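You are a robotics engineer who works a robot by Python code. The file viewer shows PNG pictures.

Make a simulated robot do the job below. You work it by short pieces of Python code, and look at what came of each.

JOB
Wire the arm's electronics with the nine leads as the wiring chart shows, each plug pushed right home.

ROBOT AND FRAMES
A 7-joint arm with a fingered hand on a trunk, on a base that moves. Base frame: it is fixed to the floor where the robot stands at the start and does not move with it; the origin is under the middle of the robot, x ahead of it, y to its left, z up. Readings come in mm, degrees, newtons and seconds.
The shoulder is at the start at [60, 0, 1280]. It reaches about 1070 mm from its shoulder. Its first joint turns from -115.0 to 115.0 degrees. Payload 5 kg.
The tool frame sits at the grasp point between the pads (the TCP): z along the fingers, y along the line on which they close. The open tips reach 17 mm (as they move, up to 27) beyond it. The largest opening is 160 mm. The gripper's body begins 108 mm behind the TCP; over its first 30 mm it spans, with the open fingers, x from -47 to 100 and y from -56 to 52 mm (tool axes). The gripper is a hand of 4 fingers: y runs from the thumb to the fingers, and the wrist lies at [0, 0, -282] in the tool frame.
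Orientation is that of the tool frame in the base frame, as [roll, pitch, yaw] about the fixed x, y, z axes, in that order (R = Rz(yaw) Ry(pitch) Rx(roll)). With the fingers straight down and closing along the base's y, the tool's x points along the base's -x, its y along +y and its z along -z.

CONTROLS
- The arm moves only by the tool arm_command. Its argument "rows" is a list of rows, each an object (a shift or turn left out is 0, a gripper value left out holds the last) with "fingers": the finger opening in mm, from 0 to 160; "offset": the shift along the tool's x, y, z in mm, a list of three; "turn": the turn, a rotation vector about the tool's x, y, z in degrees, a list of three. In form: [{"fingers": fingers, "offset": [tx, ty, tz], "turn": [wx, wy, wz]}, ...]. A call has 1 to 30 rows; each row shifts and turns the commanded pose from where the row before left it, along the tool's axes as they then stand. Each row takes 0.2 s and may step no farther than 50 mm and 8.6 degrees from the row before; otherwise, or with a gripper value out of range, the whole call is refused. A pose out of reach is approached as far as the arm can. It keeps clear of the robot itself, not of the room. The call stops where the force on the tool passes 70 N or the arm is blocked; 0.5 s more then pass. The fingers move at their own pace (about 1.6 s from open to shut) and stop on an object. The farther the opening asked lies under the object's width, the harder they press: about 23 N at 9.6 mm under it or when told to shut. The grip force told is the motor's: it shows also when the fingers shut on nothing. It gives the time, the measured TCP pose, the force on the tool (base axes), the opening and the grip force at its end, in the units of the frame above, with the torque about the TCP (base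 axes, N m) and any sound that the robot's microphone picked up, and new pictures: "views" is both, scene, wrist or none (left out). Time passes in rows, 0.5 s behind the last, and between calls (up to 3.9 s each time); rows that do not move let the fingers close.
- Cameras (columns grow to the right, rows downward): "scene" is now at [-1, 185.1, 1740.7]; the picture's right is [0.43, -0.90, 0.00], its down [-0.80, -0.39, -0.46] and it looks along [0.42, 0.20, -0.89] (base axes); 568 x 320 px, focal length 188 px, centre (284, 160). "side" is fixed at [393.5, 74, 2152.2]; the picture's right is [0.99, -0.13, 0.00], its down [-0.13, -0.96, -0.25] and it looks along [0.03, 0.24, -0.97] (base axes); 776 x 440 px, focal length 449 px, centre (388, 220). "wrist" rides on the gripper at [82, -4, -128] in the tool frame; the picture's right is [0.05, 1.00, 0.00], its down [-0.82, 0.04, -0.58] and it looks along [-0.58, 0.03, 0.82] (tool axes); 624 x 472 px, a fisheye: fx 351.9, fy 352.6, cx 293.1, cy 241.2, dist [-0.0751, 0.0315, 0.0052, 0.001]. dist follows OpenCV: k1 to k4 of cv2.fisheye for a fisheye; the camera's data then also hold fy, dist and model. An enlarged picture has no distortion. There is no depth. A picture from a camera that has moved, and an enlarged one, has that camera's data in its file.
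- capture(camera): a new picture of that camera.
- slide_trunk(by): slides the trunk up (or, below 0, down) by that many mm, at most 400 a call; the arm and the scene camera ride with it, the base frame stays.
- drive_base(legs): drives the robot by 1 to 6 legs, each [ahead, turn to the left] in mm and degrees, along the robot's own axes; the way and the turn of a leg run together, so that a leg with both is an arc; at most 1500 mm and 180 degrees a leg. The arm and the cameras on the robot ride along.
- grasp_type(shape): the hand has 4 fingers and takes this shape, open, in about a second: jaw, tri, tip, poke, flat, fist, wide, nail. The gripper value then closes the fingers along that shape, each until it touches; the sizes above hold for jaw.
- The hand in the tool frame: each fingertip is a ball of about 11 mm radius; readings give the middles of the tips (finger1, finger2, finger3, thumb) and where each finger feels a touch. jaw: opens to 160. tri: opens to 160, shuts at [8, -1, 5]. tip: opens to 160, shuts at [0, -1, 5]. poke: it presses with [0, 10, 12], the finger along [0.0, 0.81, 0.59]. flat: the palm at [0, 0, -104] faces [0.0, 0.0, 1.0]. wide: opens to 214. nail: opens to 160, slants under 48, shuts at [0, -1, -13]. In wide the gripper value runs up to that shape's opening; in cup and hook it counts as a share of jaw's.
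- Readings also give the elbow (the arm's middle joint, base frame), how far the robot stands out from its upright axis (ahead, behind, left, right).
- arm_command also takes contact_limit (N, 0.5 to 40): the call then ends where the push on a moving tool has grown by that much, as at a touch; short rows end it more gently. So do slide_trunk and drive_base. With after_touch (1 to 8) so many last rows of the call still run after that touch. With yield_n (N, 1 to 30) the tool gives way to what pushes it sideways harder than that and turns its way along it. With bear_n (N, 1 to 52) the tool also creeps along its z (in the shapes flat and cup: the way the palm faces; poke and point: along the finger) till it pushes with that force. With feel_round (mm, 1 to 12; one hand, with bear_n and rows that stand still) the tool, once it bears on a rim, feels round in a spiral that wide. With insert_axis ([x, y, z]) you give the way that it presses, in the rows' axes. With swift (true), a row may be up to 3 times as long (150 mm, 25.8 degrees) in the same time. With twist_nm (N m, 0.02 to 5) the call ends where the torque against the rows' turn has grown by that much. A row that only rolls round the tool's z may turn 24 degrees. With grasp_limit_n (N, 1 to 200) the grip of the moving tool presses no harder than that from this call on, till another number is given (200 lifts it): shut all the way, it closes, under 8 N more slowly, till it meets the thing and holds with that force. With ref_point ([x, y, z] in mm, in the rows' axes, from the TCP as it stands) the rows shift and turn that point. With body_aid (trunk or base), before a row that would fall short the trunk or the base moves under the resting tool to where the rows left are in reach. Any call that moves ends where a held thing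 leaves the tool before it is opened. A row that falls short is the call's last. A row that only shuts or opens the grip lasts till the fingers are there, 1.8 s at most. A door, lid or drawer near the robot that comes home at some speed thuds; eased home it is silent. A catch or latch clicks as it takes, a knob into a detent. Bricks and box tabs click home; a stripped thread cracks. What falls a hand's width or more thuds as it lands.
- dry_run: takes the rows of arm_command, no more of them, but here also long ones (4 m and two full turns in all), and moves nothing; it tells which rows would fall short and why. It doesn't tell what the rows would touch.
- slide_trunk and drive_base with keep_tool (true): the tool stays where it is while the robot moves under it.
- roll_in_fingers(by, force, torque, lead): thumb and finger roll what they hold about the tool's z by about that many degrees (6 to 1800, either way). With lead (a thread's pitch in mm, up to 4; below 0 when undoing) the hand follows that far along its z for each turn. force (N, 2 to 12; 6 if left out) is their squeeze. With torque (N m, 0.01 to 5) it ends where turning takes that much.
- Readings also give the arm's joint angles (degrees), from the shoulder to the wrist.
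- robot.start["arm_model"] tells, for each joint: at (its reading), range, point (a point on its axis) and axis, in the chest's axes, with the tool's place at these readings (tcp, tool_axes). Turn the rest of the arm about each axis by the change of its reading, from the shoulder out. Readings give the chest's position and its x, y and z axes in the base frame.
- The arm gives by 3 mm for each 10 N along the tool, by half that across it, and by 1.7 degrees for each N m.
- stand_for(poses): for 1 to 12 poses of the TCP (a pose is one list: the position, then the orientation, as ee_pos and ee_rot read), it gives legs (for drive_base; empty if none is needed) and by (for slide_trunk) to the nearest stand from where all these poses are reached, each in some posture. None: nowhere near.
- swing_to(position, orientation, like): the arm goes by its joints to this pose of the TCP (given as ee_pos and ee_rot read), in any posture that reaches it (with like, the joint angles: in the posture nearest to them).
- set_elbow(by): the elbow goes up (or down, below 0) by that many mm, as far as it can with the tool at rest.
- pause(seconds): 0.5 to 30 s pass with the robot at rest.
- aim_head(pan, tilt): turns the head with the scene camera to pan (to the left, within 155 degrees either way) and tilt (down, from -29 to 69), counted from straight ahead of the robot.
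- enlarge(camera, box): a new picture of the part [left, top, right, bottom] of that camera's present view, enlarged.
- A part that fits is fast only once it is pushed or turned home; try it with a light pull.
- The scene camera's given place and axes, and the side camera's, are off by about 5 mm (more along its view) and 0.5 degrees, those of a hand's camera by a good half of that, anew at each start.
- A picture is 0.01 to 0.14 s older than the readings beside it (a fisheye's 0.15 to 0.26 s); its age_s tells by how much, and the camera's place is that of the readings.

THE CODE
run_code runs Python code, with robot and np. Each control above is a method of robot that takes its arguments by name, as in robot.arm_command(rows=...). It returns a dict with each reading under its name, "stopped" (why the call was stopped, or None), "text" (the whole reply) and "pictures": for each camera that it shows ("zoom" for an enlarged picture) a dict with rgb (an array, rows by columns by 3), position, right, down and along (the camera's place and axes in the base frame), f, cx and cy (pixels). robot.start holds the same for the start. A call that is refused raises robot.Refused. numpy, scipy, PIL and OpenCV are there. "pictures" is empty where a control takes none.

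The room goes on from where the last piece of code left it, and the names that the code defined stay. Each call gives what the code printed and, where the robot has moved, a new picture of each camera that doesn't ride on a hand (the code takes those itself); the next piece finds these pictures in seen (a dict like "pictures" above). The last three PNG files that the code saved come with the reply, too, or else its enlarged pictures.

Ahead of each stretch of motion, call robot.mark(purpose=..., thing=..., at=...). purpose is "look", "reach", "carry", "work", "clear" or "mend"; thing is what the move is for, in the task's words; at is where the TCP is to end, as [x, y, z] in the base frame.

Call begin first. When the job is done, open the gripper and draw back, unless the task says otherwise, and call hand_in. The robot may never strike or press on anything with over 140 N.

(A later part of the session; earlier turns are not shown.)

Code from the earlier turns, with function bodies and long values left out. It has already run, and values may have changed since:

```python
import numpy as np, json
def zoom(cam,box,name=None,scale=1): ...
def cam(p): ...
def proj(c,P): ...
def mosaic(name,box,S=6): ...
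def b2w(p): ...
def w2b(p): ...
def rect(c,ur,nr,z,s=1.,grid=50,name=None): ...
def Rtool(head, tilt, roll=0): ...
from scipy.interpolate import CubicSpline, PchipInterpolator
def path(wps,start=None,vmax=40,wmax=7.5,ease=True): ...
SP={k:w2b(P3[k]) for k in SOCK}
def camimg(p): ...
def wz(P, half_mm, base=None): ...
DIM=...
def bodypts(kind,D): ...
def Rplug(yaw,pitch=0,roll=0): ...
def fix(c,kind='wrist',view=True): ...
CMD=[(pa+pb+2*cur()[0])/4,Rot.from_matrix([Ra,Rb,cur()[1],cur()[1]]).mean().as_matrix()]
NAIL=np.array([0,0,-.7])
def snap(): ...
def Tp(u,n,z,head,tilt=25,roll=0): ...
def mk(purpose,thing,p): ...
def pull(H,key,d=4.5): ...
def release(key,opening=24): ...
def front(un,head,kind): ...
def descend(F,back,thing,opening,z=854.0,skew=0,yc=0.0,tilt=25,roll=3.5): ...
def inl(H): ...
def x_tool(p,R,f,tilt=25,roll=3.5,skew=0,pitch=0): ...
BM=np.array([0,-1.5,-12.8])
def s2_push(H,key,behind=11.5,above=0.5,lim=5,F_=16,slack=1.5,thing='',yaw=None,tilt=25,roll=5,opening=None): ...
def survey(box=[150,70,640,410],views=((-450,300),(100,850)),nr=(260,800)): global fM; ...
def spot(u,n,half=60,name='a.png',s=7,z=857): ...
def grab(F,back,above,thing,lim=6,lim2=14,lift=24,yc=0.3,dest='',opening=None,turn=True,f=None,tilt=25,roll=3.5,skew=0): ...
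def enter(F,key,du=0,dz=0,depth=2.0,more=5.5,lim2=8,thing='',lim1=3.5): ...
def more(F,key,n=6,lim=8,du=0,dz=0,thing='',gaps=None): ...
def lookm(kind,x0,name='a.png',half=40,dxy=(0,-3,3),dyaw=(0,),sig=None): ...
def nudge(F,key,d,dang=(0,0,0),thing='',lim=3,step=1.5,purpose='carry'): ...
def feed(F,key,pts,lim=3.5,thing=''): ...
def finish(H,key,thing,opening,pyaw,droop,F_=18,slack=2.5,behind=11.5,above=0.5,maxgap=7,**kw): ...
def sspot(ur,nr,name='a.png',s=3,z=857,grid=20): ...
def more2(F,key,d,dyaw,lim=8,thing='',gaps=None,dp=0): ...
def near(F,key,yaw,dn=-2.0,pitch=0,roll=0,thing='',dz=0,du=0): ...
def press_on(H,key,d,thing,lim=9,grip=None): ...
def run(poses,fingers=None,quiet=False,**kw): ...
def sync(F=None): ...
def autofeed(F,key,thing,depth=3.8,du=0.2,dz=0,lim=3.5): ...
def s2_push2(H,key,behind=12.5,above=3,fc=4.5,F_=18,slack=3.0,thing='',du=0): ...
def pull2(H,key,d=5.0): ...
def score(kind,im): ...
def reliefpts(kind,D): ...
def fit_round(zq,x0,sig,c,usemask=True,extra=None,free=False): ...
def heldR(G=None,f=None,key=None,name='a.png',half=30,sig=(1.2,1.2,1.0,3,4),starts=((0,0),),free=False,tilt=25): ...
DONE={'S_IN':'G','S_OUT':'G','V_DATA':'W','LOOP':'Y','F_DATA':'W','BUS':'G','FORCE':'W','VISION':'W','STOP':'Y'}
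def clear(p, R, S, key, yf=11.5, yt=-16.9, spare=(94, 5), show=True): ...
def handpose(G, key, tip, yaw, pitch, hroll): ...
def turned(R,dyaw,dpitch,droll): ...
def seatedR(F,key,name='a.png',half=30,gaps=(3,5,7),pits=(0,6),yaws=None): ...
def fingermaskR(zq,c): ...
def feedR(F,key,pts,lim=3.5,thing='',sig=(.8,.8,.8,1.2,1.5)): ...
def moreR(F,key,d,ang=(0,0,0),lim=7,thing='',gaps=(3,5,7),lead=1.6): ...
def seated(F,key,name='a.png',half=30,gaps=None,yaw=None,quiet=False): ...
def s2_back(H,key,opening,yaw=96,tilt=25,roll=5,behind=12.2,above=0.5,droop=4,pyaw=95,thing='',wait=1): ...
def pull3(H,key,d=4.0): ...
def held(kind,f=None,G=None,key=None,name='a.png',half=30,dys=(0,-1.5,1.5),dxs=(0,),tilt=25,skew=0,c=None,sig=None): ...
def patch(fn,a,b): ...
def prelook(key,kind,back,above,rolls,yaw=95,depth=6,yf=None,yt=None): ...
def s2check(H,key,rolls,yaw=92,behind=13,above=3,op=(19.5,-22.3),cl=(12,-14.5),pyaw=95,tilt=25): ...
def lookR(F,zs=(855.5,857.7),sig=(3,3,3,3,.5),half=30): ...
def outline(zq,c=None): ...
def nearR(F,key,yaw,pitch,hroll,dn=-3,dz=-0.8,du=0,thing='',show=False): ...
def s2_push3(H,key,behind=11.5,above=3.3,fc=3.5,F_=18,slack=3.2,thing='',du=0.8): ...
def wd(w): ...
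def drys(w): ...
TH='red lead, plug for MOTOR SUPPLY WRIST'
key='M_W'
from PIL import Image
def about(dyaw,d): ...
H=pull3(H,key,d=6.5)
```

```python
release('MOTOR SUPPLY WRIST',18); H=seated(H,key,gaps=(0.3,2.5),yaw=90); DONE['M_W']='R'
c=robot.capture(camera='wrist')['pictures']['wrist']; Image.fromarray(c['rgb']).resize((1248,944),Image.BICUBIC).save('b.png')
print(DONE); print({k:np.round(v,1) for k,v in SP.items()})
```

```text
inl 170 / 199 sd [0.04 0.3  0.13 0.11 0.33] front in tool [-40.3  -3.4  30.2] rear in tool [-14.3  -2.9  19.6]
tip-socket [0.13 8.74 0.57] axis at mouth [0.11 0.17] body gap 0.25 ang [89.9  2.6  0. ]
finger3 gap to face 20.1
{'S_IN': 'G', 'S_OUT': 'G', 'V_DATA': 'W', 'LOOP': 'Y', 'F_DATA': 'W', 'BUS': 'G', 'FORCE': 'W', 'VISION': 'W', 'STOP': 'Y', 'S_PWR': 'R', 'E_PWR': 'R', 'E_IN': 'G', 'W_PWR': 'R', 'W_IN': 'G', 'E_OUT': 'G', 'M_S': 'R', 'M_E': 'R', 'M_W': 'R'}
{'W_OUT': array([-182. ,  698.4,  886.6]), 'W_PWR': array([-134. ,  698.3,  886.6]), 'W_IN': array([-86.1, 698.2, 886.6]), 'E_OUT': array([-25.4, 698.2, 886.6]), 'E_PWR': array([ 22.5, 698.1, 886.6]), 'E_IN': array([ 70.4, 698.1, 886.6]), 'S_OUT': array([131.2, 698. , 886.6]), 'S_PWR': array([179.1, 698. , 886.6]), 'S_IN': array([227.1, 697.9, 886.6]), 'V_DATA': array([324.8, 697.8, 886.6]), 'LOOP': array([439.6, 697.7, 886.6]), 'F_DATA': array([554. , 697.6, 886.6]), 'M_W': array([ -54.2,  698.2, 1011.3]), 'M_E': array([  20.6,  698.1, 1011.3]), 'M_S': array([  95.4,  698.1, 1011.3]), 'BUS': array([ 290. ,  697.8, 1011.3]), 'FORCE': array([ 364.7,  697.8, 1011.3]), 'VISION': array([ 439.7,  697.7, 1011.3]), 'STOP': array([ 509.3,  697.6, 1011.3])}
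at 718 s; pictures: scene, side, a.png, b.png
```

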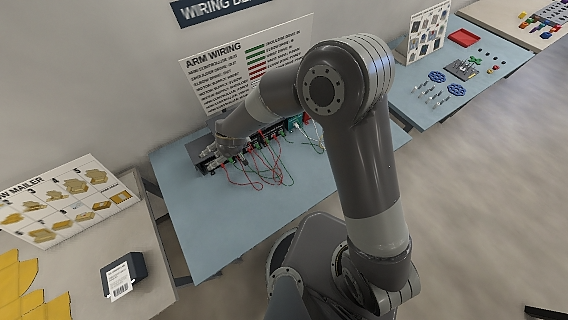

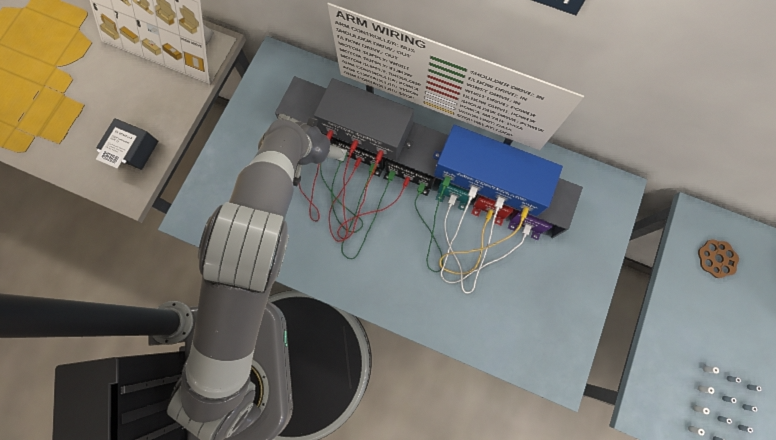

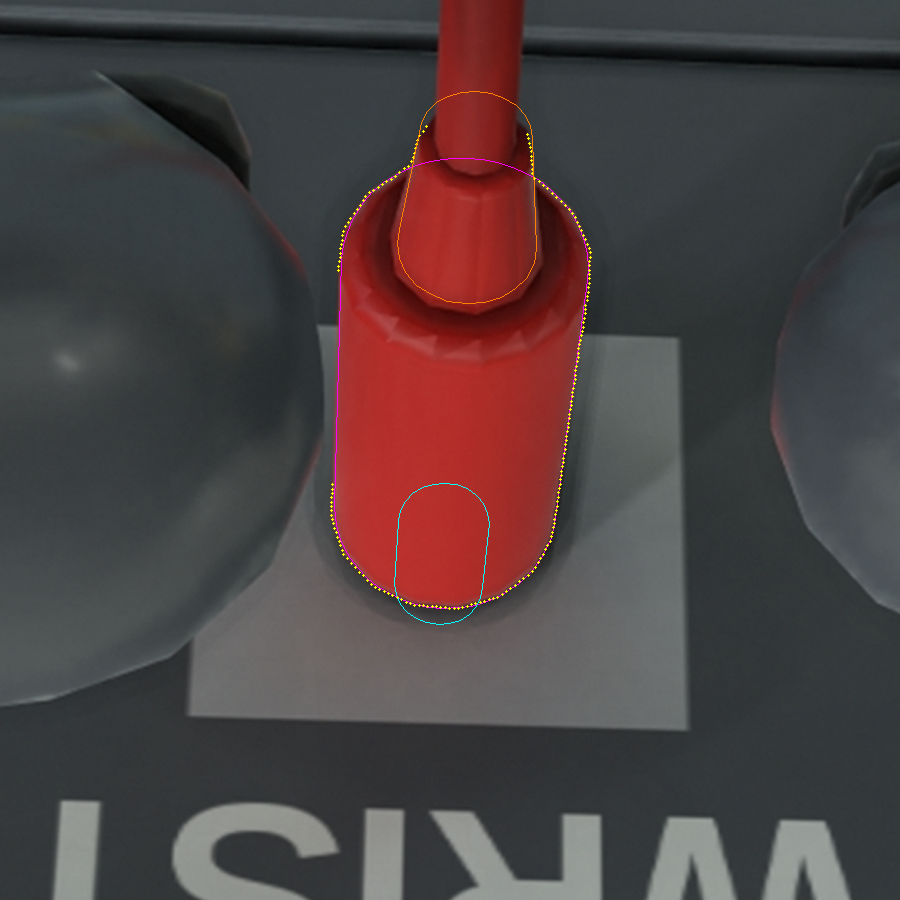

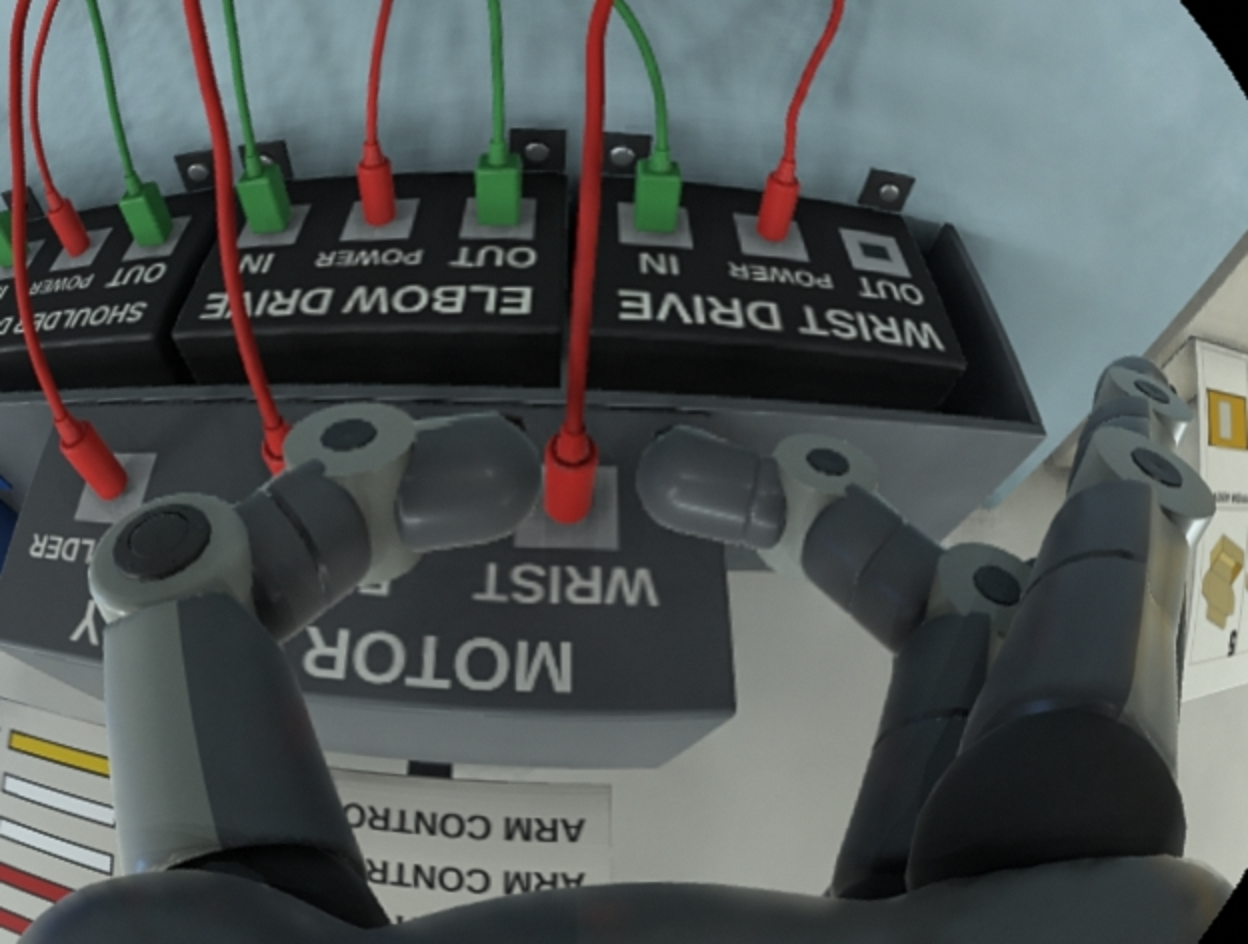

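```python
from PIL import ImageDraw
c=snap(); tiles=[]
for k in ['W_PWR','W_IN','E_OUT','E_PWR','E_IN','S_OUT','S_PWR','M_S']:
    try:
        z=wz(b2w(SP[k]+[0,-10,0]),27,c); im=Image.fromarray(np.asarray(z['rgb'] if 'rgb' in z else z['img']).astype(np.uint8))
        w_,h_=im.size; s=min(w_,h_); im=im.crop(((w_-s)//2,(h_-s)//2,(w_+s)//2,(h_+s)//2)).resize((400,400)).rotate(180); ImageDraw.Draw(im).text((4,4),k,fill=(255,255,0)); tiles.append(im)
    except Exception as e: print(k,repr(e))
sh=Image.new('RGB',(1600,800))
for i,im in enumerate(tiles): sh.paste(im,(400*(i%4),400*(i//4)))
sh.save('a.png')
```

```text
at 718 s; pictures: a.png
```

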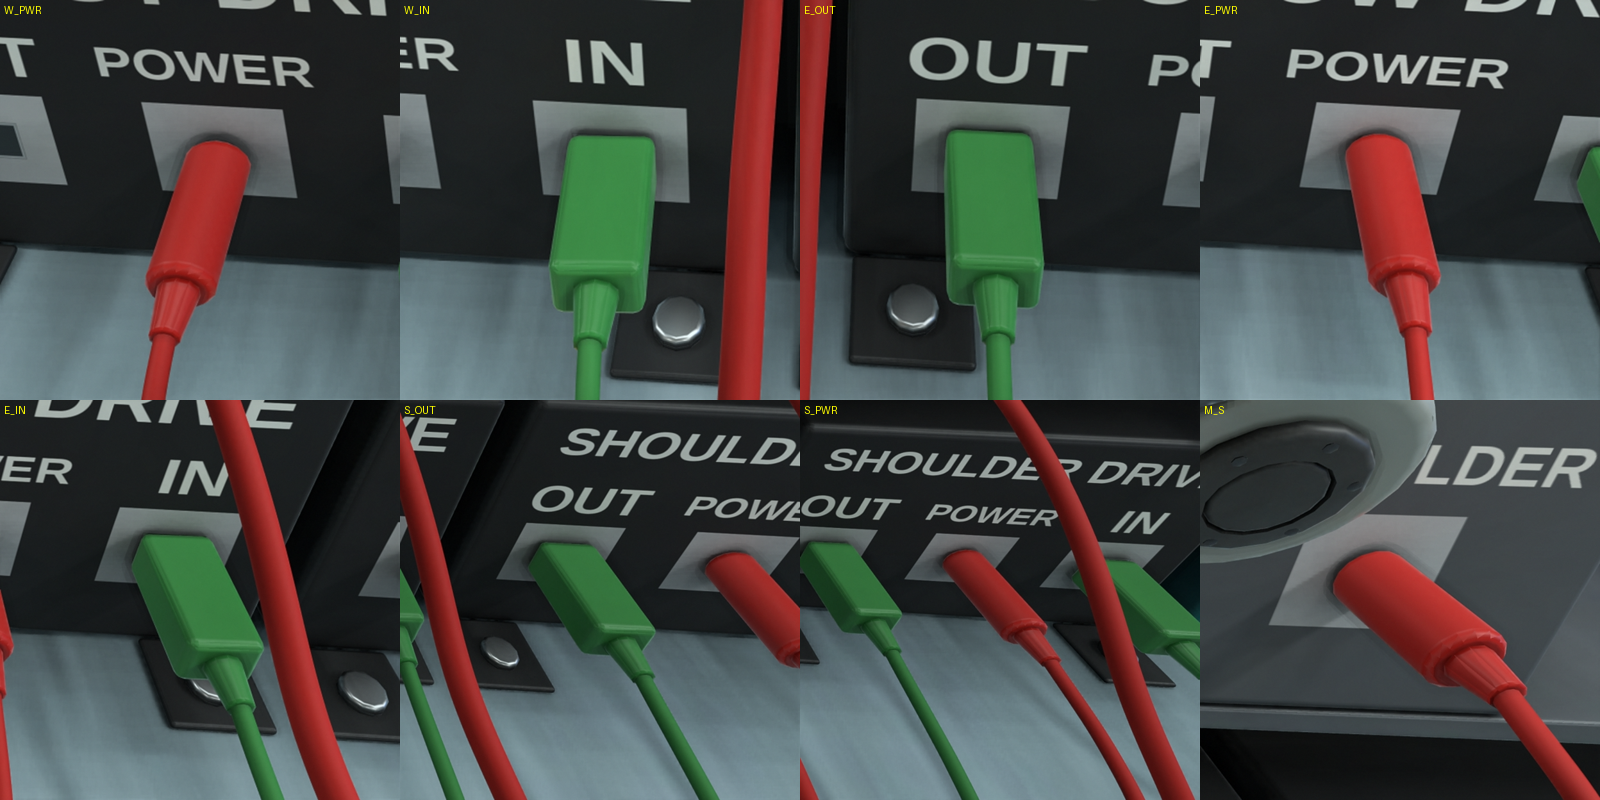

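```python
for k in ['W_PWR','E_PWR','S_PWR','M_S']:
    try: print(k); _=seatedR(H,k,name=None,gaps=(0.3,2.5),pits=(0,4),yaws=(90,))
    except Exception as e: print(k,repr(e))
sync(H)
w=[Tp(-75,612,1060,91,25,1),Tp(-150,545,1095,91,22,0),Tp(-240,480,1110,91,18,0)]
print(drys(w))
if 'every row' in drys(w):
    mk('clear','the wired electronics',w[-1][0]); ps=path(w,tuple(CMD),32,7,True); ps+=[ps[-1]]
    r=run(ps,fingers=[18,22]+[70]*(len(ps)-2))
```

```text
W_PWR
inl 220 / 272 sd [0.06 0.16 0.14 0.2  0.54] front in tool [ 13.9  73.3 143.5] rear in tool [ 39.5  72.4 132.2]
tip-socket [-0.22  7.2   0.18] axis at mouth [0.14 0.05] body gap 1.79 ang [92.9  1.   0. ]
finger3 gap to face 18.5
E_PWR
inl 208 / 273 sd [0.06 0.15 0.14 0.18 0.53] front in tool [ 14.3 -82.6 139.2] rear in tool [ 39.8 -81.3 127.8]
tip-socket [0.05 8.67 0.16] axis at mouth [-0.19  0.06] body gap 0.33 ang [88.4  0.6  0. ]
finger3 gap to face 17.8
S_PWR
inl 20 / 30 sd [0.14 0.46 0.26 3.41 2.27] front in tool [  16.3 -238.7  137.3] rear in tool [  37.9 -241.5  119.7]
tip-socket [-0.76  6.29 -1.56] axis at mouth [0.04 0.05] body gap 2.36 ang [ 97.3 -14.3   0. ]
finger3 gap to face 20.0
M_S
inl 206 / 221 sd [0.11 0.17 0.07 0.35 0.25] front in tool [ -37.  -152.4   24.4] rear in tool [ -10.9 -152.5   14.2]
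tip-socket [-0.31  8.36  0.51] axis at mouth [-0.14 -0.  ] body gap 0.62 ang [91.2  3.5  0. ]
finger3 gap to face 17.8
every row is in reach
t 720.8 unz [-240.5  479.5 1113.4] F(unz) [-0.2 -1.  -0.9] w 70.0 ff 0.1 q [-61, 24, 44, 117, -58, 46, -28] 
    fingertips: [[29.2, 125.2, -15.5], [-0.1, 45.8, 4.8], [-29.8, 124.6, -15.2], [0.2, -47.8, 2.3]]
    joints allow a turn about the tool's z of: [220.0, -150.0]
    err [-0.5 -0.5  3.4] [-0.2  -0.1  -0.11] rows 11 M [ 0.01 -0.    0.03]
at 721 s; pictures: scene, side, 1850_zoom.png, 1852_zoom.png, 1854_zoom.png
```

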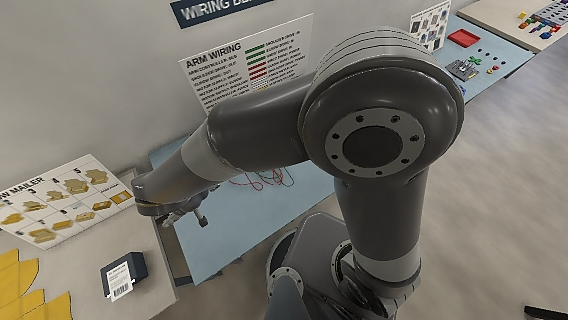

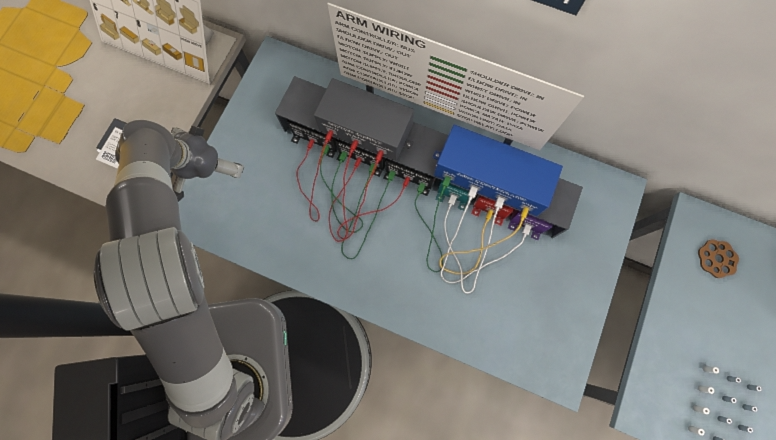

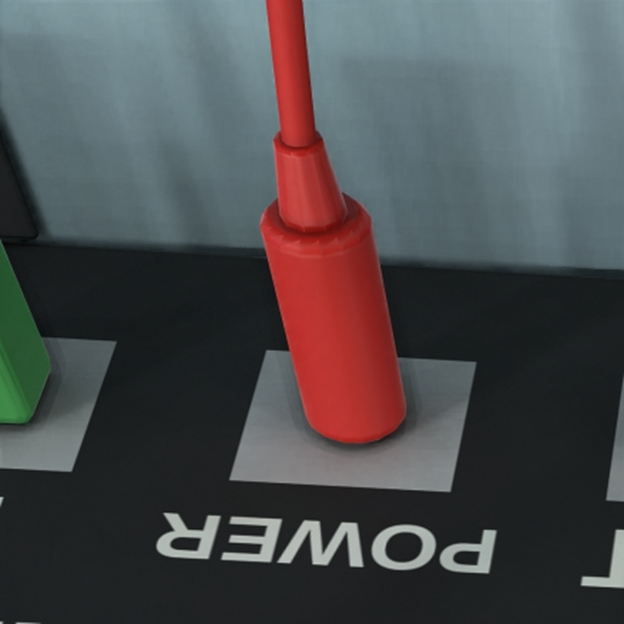

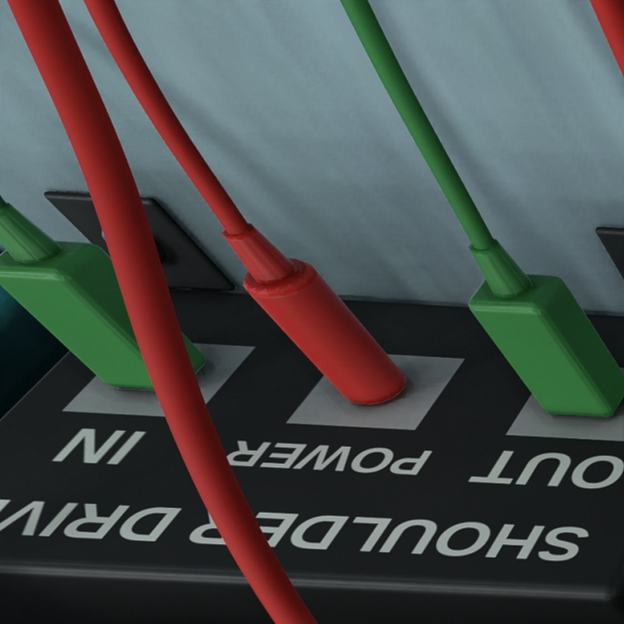

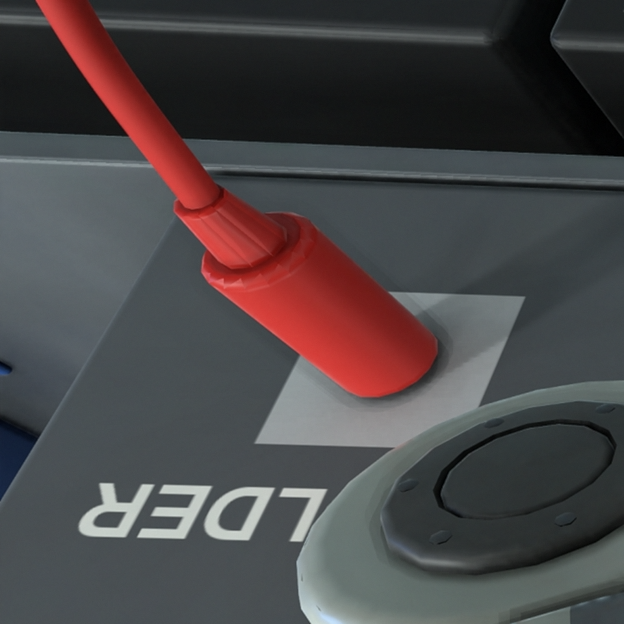

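```python
import cv2
print(DIM)
cs=fix(cam(seen['side']),'side'); ZS={}
keys=[k for k in SP if k!='W_OUT']
for k in keys:
    x,y=proj(cs,b2w(SP[k]+[0,-12,0])); h=20
    ZS[k]=fix(camimg(zoom('side',[x-h,y-h,x+h,y+h])),'side')
print(ZS['W_PWR'].keys(), ZS['W_PWR']['rgb'].shape, ZS['W_PWR']['f'])
```

```text
{'G': {'L': 28, 'W': 16, 'H': 13, 'r': 2, 'Lt': 12.0, 'Wt': 11.4, 'Ht': 8, 'Lc': 11.0, 'ch': 0.5}, 'W': {'L': 27.6, 'W': 17.15, 'H': 10, 'r': 2, 'Lt': 7.0, 'Wt': 12.1, 'Ht': 4.5, 'Lc': 6.8, 'ch': 0.12}, 'R': {'L': 28, 'W': 13, 'H': 13, 'r': 1.5, 'Lt': 9, 'Wt': 5.3, 'Ht': 5.5, 'Lc': 7.7, 'ch': 1.2}, 'Y': {'L': 28.0, 'W': 13.1, 'H': 13.1, 'r': 1.5, 'Lt': 13, 'Wt': 3.5, 'Ht': 3.5, 'Lc': 11.8, 'ch': 0.9}}
dict_keys(['position', 'right', 'down', 'along', 'f', 'cx', 'cy', 'age_s', 'rgb']) (440, 776, 3) 4940.1
at 721 s; pictures: 1874_zoom.png, 1875_zoom.png, 1876_zoom.png
```

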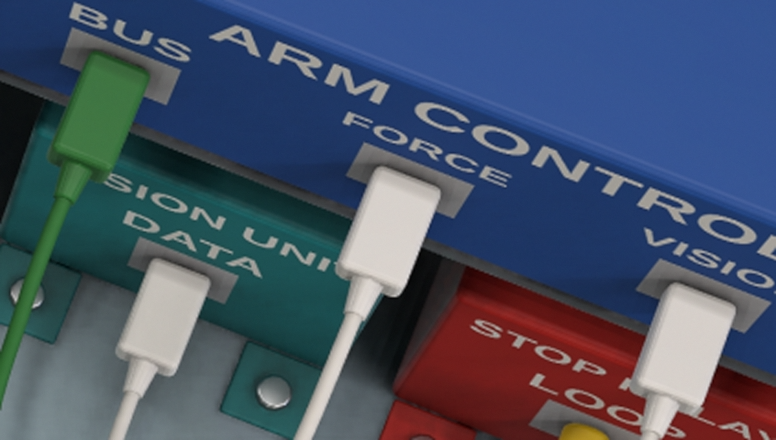

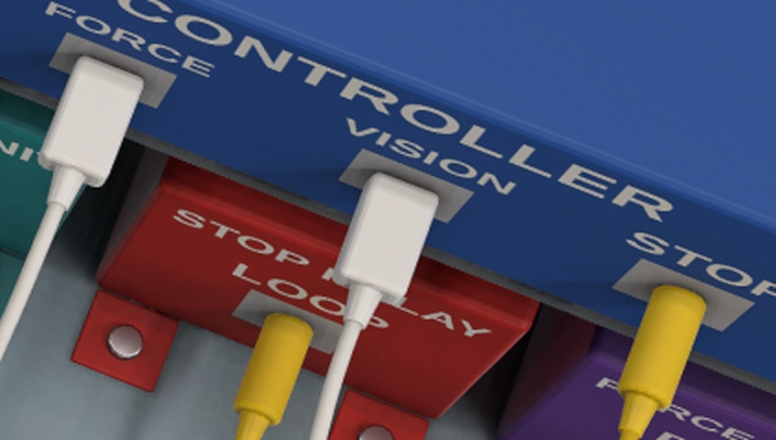

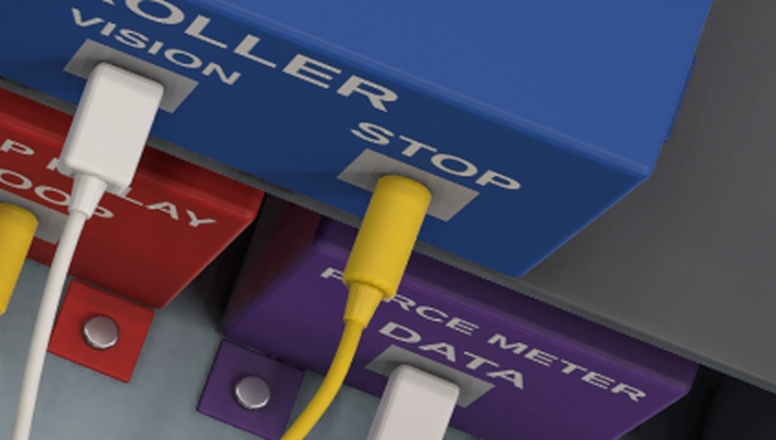

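```python
from scipy.ndimage import map_coordinates, gaussian_filter1d
def sideimg(z,k,ur=(-20,20),nr=(-42,12),s=8):
    S=SP[k]; zt=S[2]+DIM[DONE[k]]['H']/2
    uu,nn=np.meshgrid(S[0]+ur[0]+(np.arange(int((ur[1]-ur[0])*s))+.5)/s,S[1]+nr[1]-(np.arange(int((nr[1]-nr[0])*s))+.5)/s)
    px=proj(z,b2w(np.stack([uu,nn,np.full_like(uu,zt)],-1))).astype(np.float32)-.5
    return cv2.remap(np.asarray(z['rgb']).astype(np.uint8),px[...,0],px[...,1],cv2.INTER_CUBIC),zt
def onplane(z,P,zt):
    C=w2b(z['position']); P=np.asarray(P,float); return C+(P-C)*((zt-C[2])/(P[...,2]-C[2]))[...,None]
def gaps_side(ZS,name='a.png',keys=keys):
    out={}; tiles=[]
    for k in keys:
        z=ZS[k]; kind=DONE[k]; D=DIM[kind]; S=SP[k]; im,zt=sideimg(z,k); s=8; f=im.astype(float)
        toimg=lambda q:np.stack([(q[...,0]-S[0]+20)*s,(12-(q[...,1]-S[1]))*s],-1)
        # plate's top edge
        e=toimg(onplane(z,S+np.array([[t,0,13] for t in np.linspace(-11,11,23)]),zt)); o=np.linspace(-16,16,129)
        pr=np.mean([map_coordinates(f.min(2),[y+o-.5,np.full_like(o,x-.5)],order=1) for x,y in e],0); g=gaussian_filter1d(pr,3,order=1); j=g.argmax(); w_=np.clip(g-.5*g[j],0,None); w_[np.abs(o-o[j])>6]=0; dp=w_@o/w_.sum()/s
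        # plug's front edge: the model's silhouette
        q=toimg(onplane(z,w2b(np.asarray(bodypts(kind,D))@Rplug(90,0,0).T+b2w(S)),zt)); y0=q[:,1].min(); x0=q[q[:,1]<y0+.8,0].mean()
        ch={'R':lambda a:a[...,0]-a[...,1],'G':lambda a:a[...,1]-a[...,0],'Y':lambda a:a[...,0]-a[...,2],'W':lambda a:a.mean(2)}[kind](f)
        o=np.linspace(-12,36,193); hw=1.2 if kind in'RY' else 4
        pr=np.mean([map_coordinates(ch,[y0+dp*s+o-.5,np.full_like(o,x0+dx*s-.5)],order=1) for dx in np.linspace(-hw,hw,9)],0); g=gaussian_filter1d(pr,3,order=1); j=g.argmax(); w_=np.clip(g-.5*g[j],0,None); w_[np.abs(o-o[j])>6]=0; out[k]=w_@o/w_.sum()/s
        I=Image.fromarray(im); d=ImageDraw.Draw(I); hl=cv2.convexHull((q+[0,dp*s]).astype(np.float32))[:,0]; d.line([tuple(p) for p in np.r_[hl,hl[:1]]],fill=(255,0,255)); d.text((3,3),'%s %.1f'%(k,out[k]),fill=(255,255,0)); tiles.append(I.resize((256,346)))
        print(k,kind,'plate off %.2f'%dp,'gap %.2f'%out[k])
    sh=Image.new('RGB',(256*6,346*((len(tiles)+5)//6)))
    for i,I in enumerate(tiles): sh.paste(I,(256*(i%6),346*(i//6)))
    sh.save(name); return out
g0=gaps_side(ZS)
```

```text
W_PWR R plate off -0.03 gap 2.02
W_IN G plate off -0.02 gap 0.56
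E_OUT G plate off -0.03 gap 0.17
E_PWR R plate off -0.04 gap 0.58
E_IN G plate off -0.05 gap 0.58
S_OUT G plate off -0.04 gap 0.26
S_PWR R plate off -0.04 gap 0.33
S_IN G plate off -0.05 gap 1.06
V_DATA W plate off -0.05 gap 0.26
LOOP Y plate off -0.06 gap 0.23
F_DATA W plate off -0.05 gap 0.46
M_W R plate off 0.01 gap 0.43
M_E R plate off 0.00 gap 0.25
M_S R plate off 0.01 gap 1.00
BUS G plate off -0.00 gap 0.21
FORCE W plate off -0.01 gap 0.21
VISION W plate off -0.01 gap 0.34
STOP Y plate off -0.02 gap 0.35
at 721 s; pictures: a.png
```

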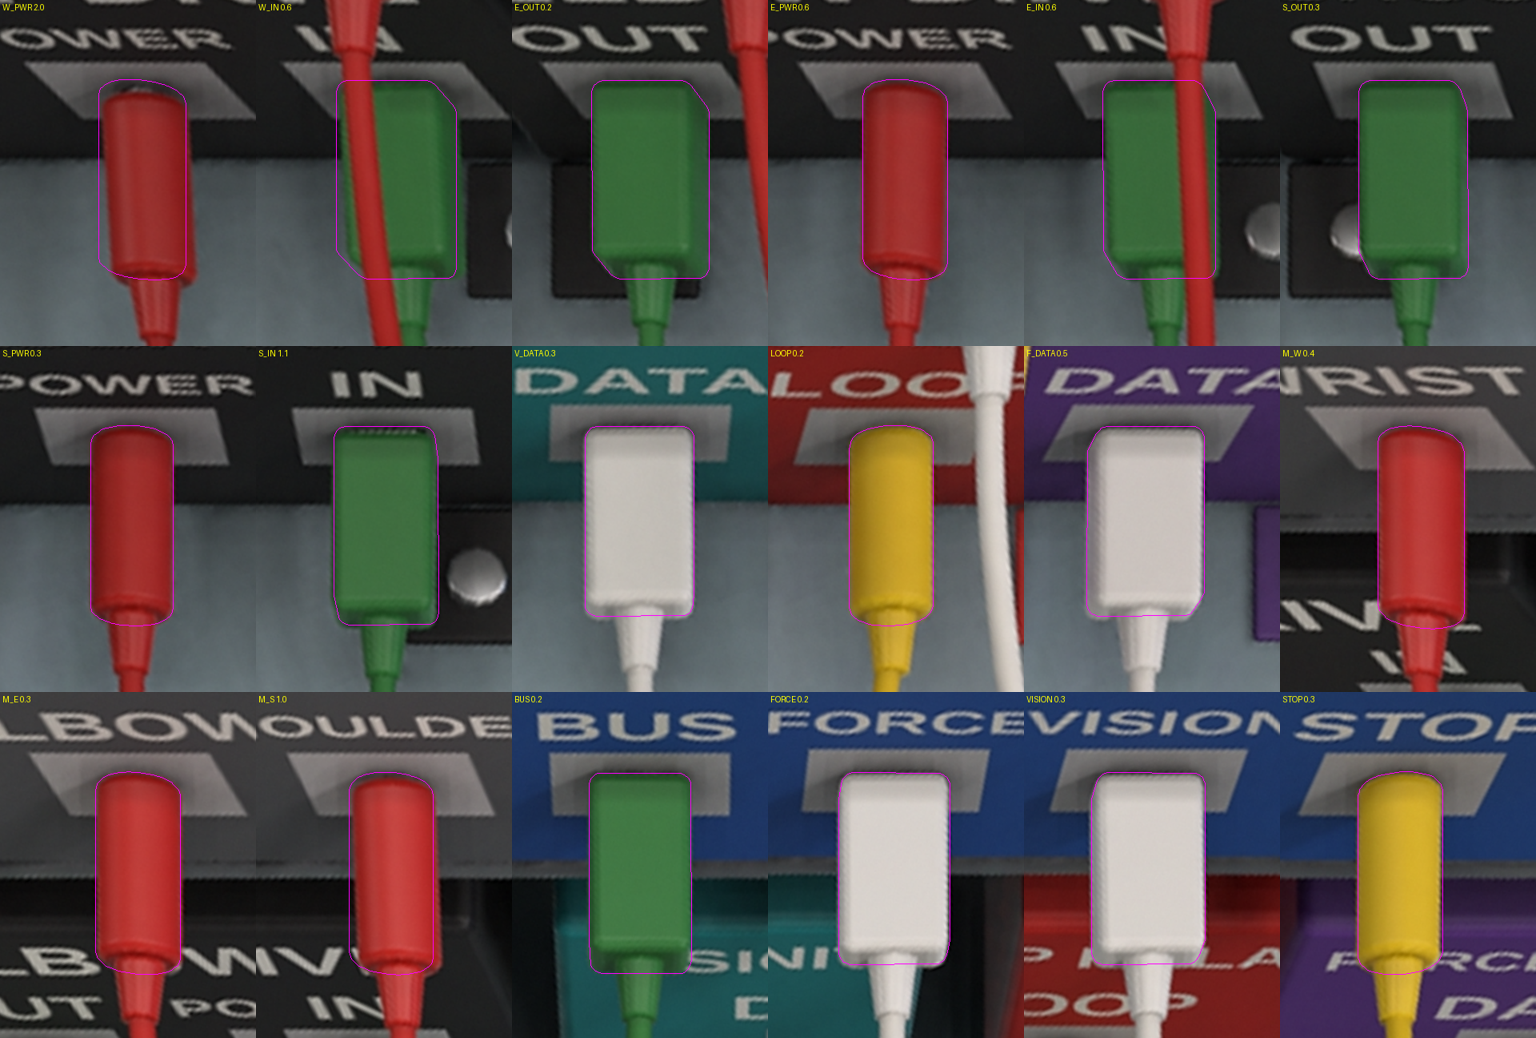

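```python
print(BM,NAIL)
c=snap(); Image.fromarray(np.asarray(c['rgb']).astype(np.uint8)).resize((1248,944),Image.BICUBIC).rotate(180).save('a.png')
fM=fix(mosaic('side',[270,110,480,300],S=5),'side'); rect(fM,(-260,400),(380,760),857,2.2,50,'b.png')
```

```text
[  0.   -1.5 -12.8] [ 0.   0.  -0.7]
at 721 s; pictures: a.png, b.png
```

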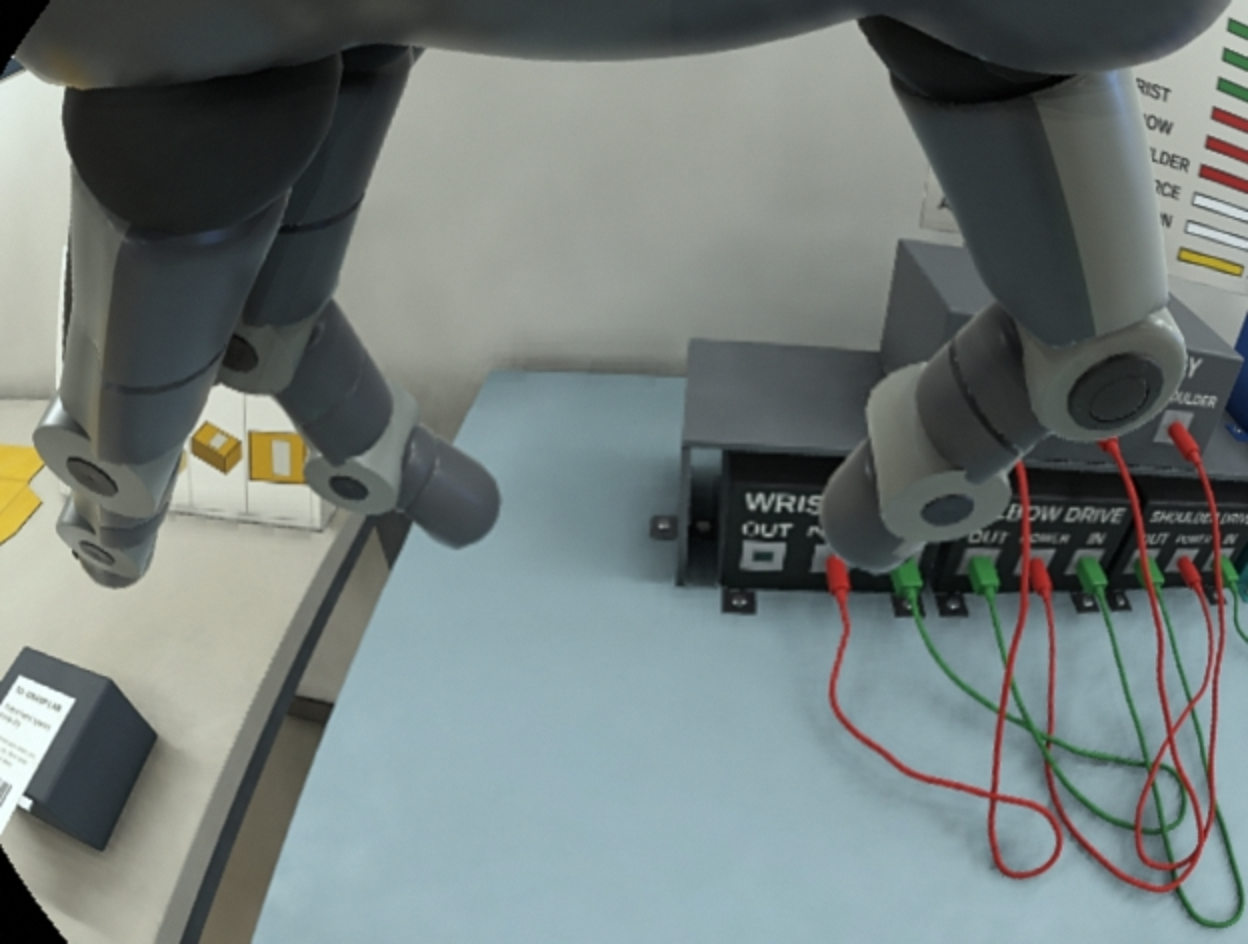

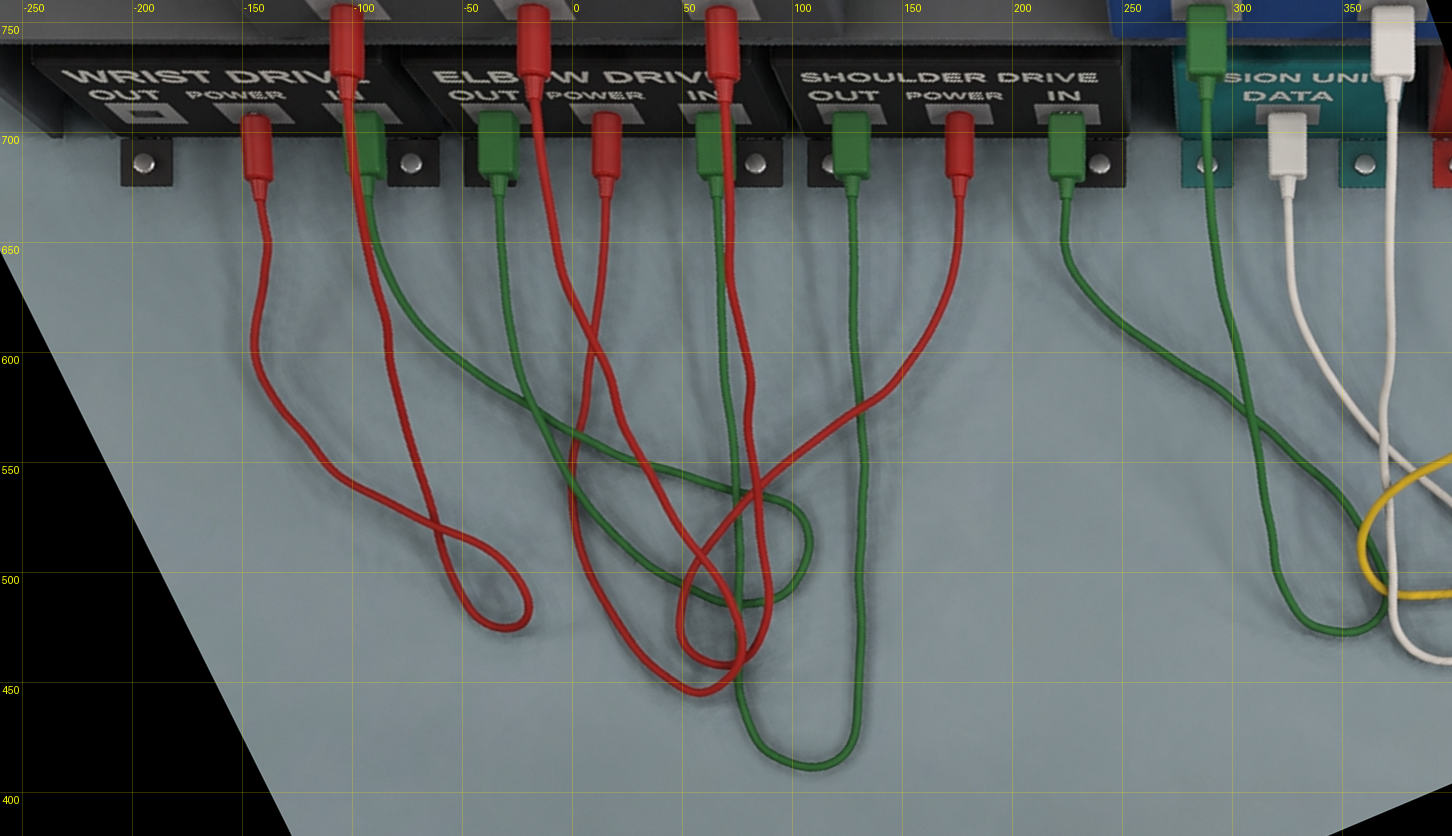

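```python
Cs=w2b(fM['position']); print(Cs.round(0))
def dens(p,n=200):
    p=np.array(p,float); s=np.r_[0,np.cumsum(np.linalg.norm(np.diff(p,axis=0),axis=1))]; return PchipInterpolator(s,p)(np.linspace(0,s[-1],n))
def tri(sp,wp):
    W=dens(wp); W=np.stack([(1248-W[:,0])/2,(944-W[:,1])/2],1); out=[]
    for x,y in sp:
        g=np.array([-260+x/2.2,760-y/2.2,857]); zs=np.arange(850,1020,1.); P=Cs+(g-Cs)*((zs-Cs[2])/(857-Cs[2]))[:,None]
        d=np.linalg.norm(proj(c,b2w(P))[:,None]-W[None],axis=2).min(1); j=d.argmin(); out.append(P[j]); print(P[j].round(0),d[j].round(1),end=' | ')
    print(); return np.array(out)
LEAD={}
LEAD['M_W']=tri([(354,170),(366,240),(387,320),(390,365),(412,450),(437,525),(455,590)],[(1018,465),(1026,520),(1027,580),(1020,630),(1005,680),(997,750),(992,820),(997,860)])
LEAD['M_E']=tri([(545,185),(562,265),(594,340),(613,380),(625,425),(675,520),(702,557),(735,610)],[(1112,450),(1118,460),(1137,510),(1152,580),(1160,630),(1160,690),(1175,770),(1200,820),(1200,855)])
LEAD['M_S']=tri([(729,190),(729,280),(750,380),(748,430),(760,520),(768,600)],[(1192,455),(1197,462),(1212,500),(1218,570),(1220,640),(1214,720),(1212,800),(1200,855)])
```

```text
[ 301.  268. 2148.]
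[ -54.  636. 1001.] 0.5 | [-55. 613. 985.] 0.2 | [-54. 587. 959.] 0.3 | [-57. 573. 942.] 0.4 | [-59. 545. 906.] 0.3 | [-56. 517. 877.] 0.1 | [-52. 491. 860.] 0.4 | 
[  23.  630. 1002.] 0.3 | [ 26. 602. 987.] 0.2 | [ 35. 577. 966.] 0.5 | [ 39. 564. 952.] 0.3 | [ 41. 548. 937.] 0.4 | [ 56. 514. 906.] 0.5 | [ 66. 500. 895.] 0.1 | [ 80. 478. 888.] 0.4 | 
[ 96. 629. 998.] 0.2 | [ 93. 598. 979.] 0.3 | [ 97. 565. 949.] 0.3 | [ 94. 546. 936.] 0.3 | [ 94. 514. 908.] 0.3 | [ 94. 482. 888.] 0.2 |
at 721 s; pictures: none, as the robot has not moved
```

```python
for k in LEAD: LEAD[k]=np.r_[[SP[k]+[0,-37,-1]],LEAD[k]]
prof=np.array([[660,1010],[630,1000],[600,980],[570,950],[545,925],[515,895],[490,870]])
def from_side(sp):
    out=[]
    for x,y in sp:
        g=np.array([-260+x/2.2,760-y/2.2,857]); zs=np.arange(852,1012,1.); P=Cs+(g-Cs)*((zs-Cs[2])/(857-Cs[2]))[:,None]
        out.append(P[np.abs(np.interp(P[:,1],prof[::-1,0],prof[::-1,1])-zs).argmin()])
    return np.array(out)
LEAD['BUS']=from_side([(1206,100),(1212,200),(1222,290),(1240,360),(1255,430),(1268,520),(1278,585)]); print(LEAD['BUS'].round(0))
LEAD['FORCE']=from_side([(1393,100),(1390,250),(1386,400),(1388,520),(1394,600)])
LOW={'W_PWR':[(-134,661,886),(-132,642,880),(-140,600,858),(-125,565,853)],'W_IN':[(-84.5,661,886),(-81,640,880),(-66,610,862),(-20,576,856)],'E_OUT':[(-25,661,886),(-25,640,880),(-25,595,858)],
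     'E_PWR':[(22,661,886),(21,640,880),(10,595,858)],'E_IN':[(71,661,886),(72,640,880),(70,595,858)],'S_OUT':[(131,661,886),(131,640,880),(130,595,858)],'S_PWR':[(179,661,886),(178,640,880),(160,600,862),(130,576,860)],
     'S_IN':[(227,661,886),(226,641,880),(255,608,862),(305,575,854)],'V_DATA':[(325,661,886),(325,640,880),(340,590,858)]}
OB={k+'_lead':(dens(v,80),1.8) for k,v in {**LEAD,**LOW}.items()}
for k in keys:
    D=DIM[DONE[k]]; r=min(D['W'],D['H'])/2; e=D['W']/2-r
    OB[k]=(np.array([SP[k]+[du,-t,0] for t in np.linspace(0,28-r*.5,10) for du in (-e,e)]),r+(1 if DONE[k] in 'GW' else 0)); OB[k+'_sleeve']=(np.array([SP[k]+[0,-t,0] for t in np.linspace(28,35,5)]),3.2)
def handpts(op):
    yt=-13.4-op/2; yf=9.5+op/2; S_=[]
    def seg(a,b,r0,r1,n=7): S_.extend([np.r_[p,r] for p,r in zip(np.linspace(a,b,n),np.linspace(r0,r1,n))])
    seg([0,yt,-13.7],[0,yt-23,-19.4],12.3,12.3); seg([0,yt-23,-19.4],[0,yt-49.5,-51],12.3,15); seg([0,yt-49.5,-51],[0,-42,-110],15,17)
    seg([0,yf,-11.5],[0,yf+27.5,-16.3],11,11); seg([0,yf+27.5,-16.3],[0,yf+54,-51],11,12); seg([0,yf+54,-51],[0,40,-108],12,14)
    for x in (-30,30): seg([x,124.5,-14.5],[x,40,-108],10.5,14,14)
    for x in (-30,0,30):
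        for y in (-38,0,34): seg([x,y,-124],[x,y,-170],18,20,4)
    seg([45,-4,-128],[85,-4,-128],18,18,4); seg([0,0,-180],[0,0,-290],50,52,6)
    return np.array(S_)
def room(p,R,op=11.5,skip=(),top=3):
    S_=handpts(op); Q=w2b(p+S_[:,:3]@R.T); o={}
    for k,(P,r) in OB.items():
        if k.replace('_lead','').replace('_sleeve','') in skip: continue
        o[k]=(np.linalg.norm(Q[:,None]-P[None],axis=2)-S_[:,3:4]-r).min()
    o['table']=(Q[:,2]-S_[:,3]).min()-851.2; m=(Q[:,0]>-250)&(Q[:,2]<1110); o['face']=(697-Q[m,1]-S_[m,3]).min() if m.any() else 99
    return [(k,round(float(v),1)) for k,v in sorted(o.items(),key=lambda a:a[1])[:top]]
def behind_pose(key,yaw,tilt,roll,behind=11.5,above=3.3,gap=0,du=0):
    R=Rtool(yaw,tilt,roll); return b2w(SP[key]+[du,-28-gap-behind,above])-R@BM,R
for k,opts in {'W_PWR':[(92,25,0),(92,25,-4),(88,25,-4),(86,25,-5),(88,20,-5),(84,25,-4)],'M_S':[(92.5,25,1),(93.5,25,2)],'S_IN':[(92,25,3),(93,25,6),(96,25,6),(96,20,7),(100,25,5)]}.items():
    for o in opts:
        print(k,o,'open',room(*behind_pose(k,*o,above=4.3,behind=12.5,gap=1),op=11.5,skip=(k,),top=4),'| push',room(*behind_pose(k,*o,above=3.8,behind=10),op=4.5,skip=(k,),top=3))
```

```text
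[[ 290.  662. 1010.]
 [ 292.  626.  997.]
 [ 296.  595.  975.]
 [ 303.  572.  952.]
 [ 310.  548.  928.]
 [ 316.  516.  896.]
 [ 321.  491.  872.]]
W_PWR (92, 25, 0) open [('W_IN_sleeve', -0.7), ('W_IN_lead', 0.7), ('W_IN', 1.7), ('face', 12.7)] | push [('W_IN_sleeve', -0.4), ('W_IN', 0.1), ('W_IN_lead', 2.1)]
W_PWR (92, 25, -4) open [('W_IN_sleeve', 1.6), ('W_IN_lead', 3.3), ('W_IN', 3.4), ('table', 9.3)] | push [('W_IN', 1.7), ('W_IN_sleeve', 1.7), ('W_IN_lead', 4.2)]
W_PWR (88, 25, -4) open [('W_IN_sleeve', 3.1), ('W_IN_lead', 4.0), ('face', 4.8), ('W_IN', 5.7)] | push [('face', 1.3), ('W_IN_sleeve', 2.7), ('W_IN', 3.6)]
W_PWR (86, 25, -5) open [('face', 0.8), ('W_IN_sleeve', 4.6), ('W_IN_lead', 5.1), ('table', 7.1)] | push [('face', -2.7), ('W_IN_sleeve', 3.8), ('W_IN', 5.0)]
W_PWR (88, 20, -5) open [('face', 2.5), ('W_IN_sleeve', 3.6), ('W_IN_lead', 4.7), ('W_IN', 5.8)] | push [('face', -1.0), ('W_IN_sleeve', 3.2), ('W_IN', 3.8)]
W_PWR (84, 25, -4) open [('face', -3.1), ('W_IN_lead', 4.9), ('W_IN_sleeve', 5.0), ('W_IN', 8.1)] | push [('face', -6.6), ('W_IN_sleeve', 4.0), ('W_IN_lead', 5.6)]
M_S (92.5, 25, 1) open [('face', 9.0), ('M_W', 13.9), ('M_W_lead', 15.2), ('M_E_lead', 17.7)] | push [('face', 5.5), ('M_W', 13.5), ('M_W_lead', 14.4)]
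M_S (93.5, 25, 2) open [('face', 11.2), ('M_W', 15.3), ('M_W_lead', 17.0), ('M_E_lead', 18.5)] | push [('face', 7.7), ('M_W', 15.0), ('M_W_lead', 16.0)]
S_IN (92, 25, 3) open [('S_PWR_lead', -0.2), ('S_PWR_sleeve', 0.1), ('BUS_lead', 1.0), ('S_PWR', 5.0)] | push [('S_PWR_sleeve', -1.0), ('S_PWR_lead', 0.1), ('BUS_lead', 0.9)]
S_IN (93, 25, 6) open [('BUS_lead', -4.7), ('S_PWR_lead', 2.3), ('S_PWR_sleeve', 2.3), ('S_PWR', 6.8)] | push [('BUS_lead', -4.5), ('S_PWR_sleeve', 1.0), ('S_PWR_lead', 2.1)]
S_IN (96, 25, 6) open [('BUS_lead', -5.4), ('S_PWR_lead', 2.9), ('S_PWR_sleeve', 3.9), ('BUS_sleeve', 6.1)] | push [('BUS_lead', -5.5), ('S_PWR_sleeve', 2.2), ('S_PWR_lead', 2.7)]
S_IN (96, 20, 7) open [('BUS_lead', -7.5), ('BUS_sleeve', -2.9), ('BUS', 0.6), ('S_PWR_lead', 3.7)] | push [('BUS_lead', -8.6), ('BUS_sleeve', -5.8), ('BUS', -1.9)]
S_IN (100, 25, 5) open [('BUS_lead', -6.5), ('S_PWR_lead', 3.1), ('BUS_sleeve', 3.8), ('S_PWR_sleeve', 5.7)] | push [('BUS_lead', -7.2), ('BUS_sleeve', 1.7), ('S_PWR_lead', 3.0)]
at 721 s; pictures: none, as the robot has not moved
```

```python
key='W_PWR'; TH='red lead, plug in WRIST DRIVE POWER'; sync()
hv=behind_pose(key,90.5,26,-5,behind=14,above=19,gap=1.8,du=2); print(w2b(hv[0]).round(1))
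w=[Tp(-195,560,1015,91,22,-2),Tp(-150,636,925,90.5,26,-4.5),hv]
ps=path(w,tuple(CMD),30,7,True)
for p,R in ps: print(w2b(p).round(0),room(p,R,op=14))
print(drys(w))
if 'every row' in drys(w) and min(room(p,R,op=14)[0][1] for p,R in ps)>3:
    mk('mend',TH,hv[0]); r=run(ps+[ps[-1]]*2,fingers=12)
    H=seatedR(H,key,gaps=(0.3,2.5),pits=(0,),yaws=(92,))
```

```text
[-132.5  660.1  894. ]
[-235.  489. 1102.] [('face', 99.0), ('M_W_lead', 218.2), ('M_W_sleeve', 236.0)]
[-226.  506. 1081.] [('face', 183.2), ('M_W_lead', 191.6), ('M_W_sleeve', 210.3)]
[-216.  523. 1060.] [('M_W_lead', 165.3), ('face', 166.5), ('M_W_sleeve', 185.2)]
[-207.  540. 1040.] [('M_W_lead', 139.6), ('face', 149.7), ('M_W_sleeve', 160.6)]
[-197.  557. 1019.] [('M_W_lead', 114.3), ('face', 132.9), ('M_W_sleeve', 136.4)]
[-187.  574.  999.] [('M_W_lead', 89.3), ('M_W_sleeve', 112.9), ('face', 116.0)]
[-177.  591.  978.] [('M_W_lead', 64.5), ('M_W_sleeve', 90.3), ('M_W', 95.8)]
[-167.  608.  958.] [('M_W_lead', 40.3), ('M_W_sleeve', 69.9), ('M_W', 75.5)]
[-157.  625.  938.] [('M_W_lead', 20.0), ('M_W_sleeve', 54.5), ('face', 58.1)]
[-146.  642.  918.] [('M_W_lead', 13.7), ('face', 36.4), ('W_PWR_lead', 36.9)]
[-137.  655.  901.] [('M_W_lead', 15.5), ('W_PWR_sleeve', 19.6), ('W_PWR_lead', 20.5)]
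[-133.  660.  894.] [('W_PWR_sleeve', 10.0), ('W_PWR_lead', 11.1), ('W_PWR', 11.9)]
every row is in reach
t 723.8 unz [-133.   658.9  891.7] F(unz) [-0.9 -0.4  0.6] w 11.8 ff 0.1 q [-69, 55, 15, 100, -95, 28, 0] 
    mean force: [-0.36, -0.05, -0.01]
    fingertips: [[30.5, 124.0, -14.4], [0.1, 17.3, -12.4], [-29.9, 123.3, -13.2], [-0.7, -19.3, -12.9]]
    joints allow a turn about the tool's z of: [220.0, -170.0]
    err [-0.4 -1.2 -2.3] [-0.18 -0.23 -0.12] rows 14 M [ 0.01  0.02 -0.01]
inl 222 / 254 sd [0.03 0.29 0.12 0.1  0.34] front in tool [-30.9   2.4  20.9] rear in tool [-5.1  1.5 10.1]
tip-socket [-0.07  6.6   0.72] axis at mouth [0.24 0.4 ] body gap 2.38 ang [92.6  2.8  0. ]
finger3 gap to face 8.4
at 724 s; pictures: scene, side, a.png
```

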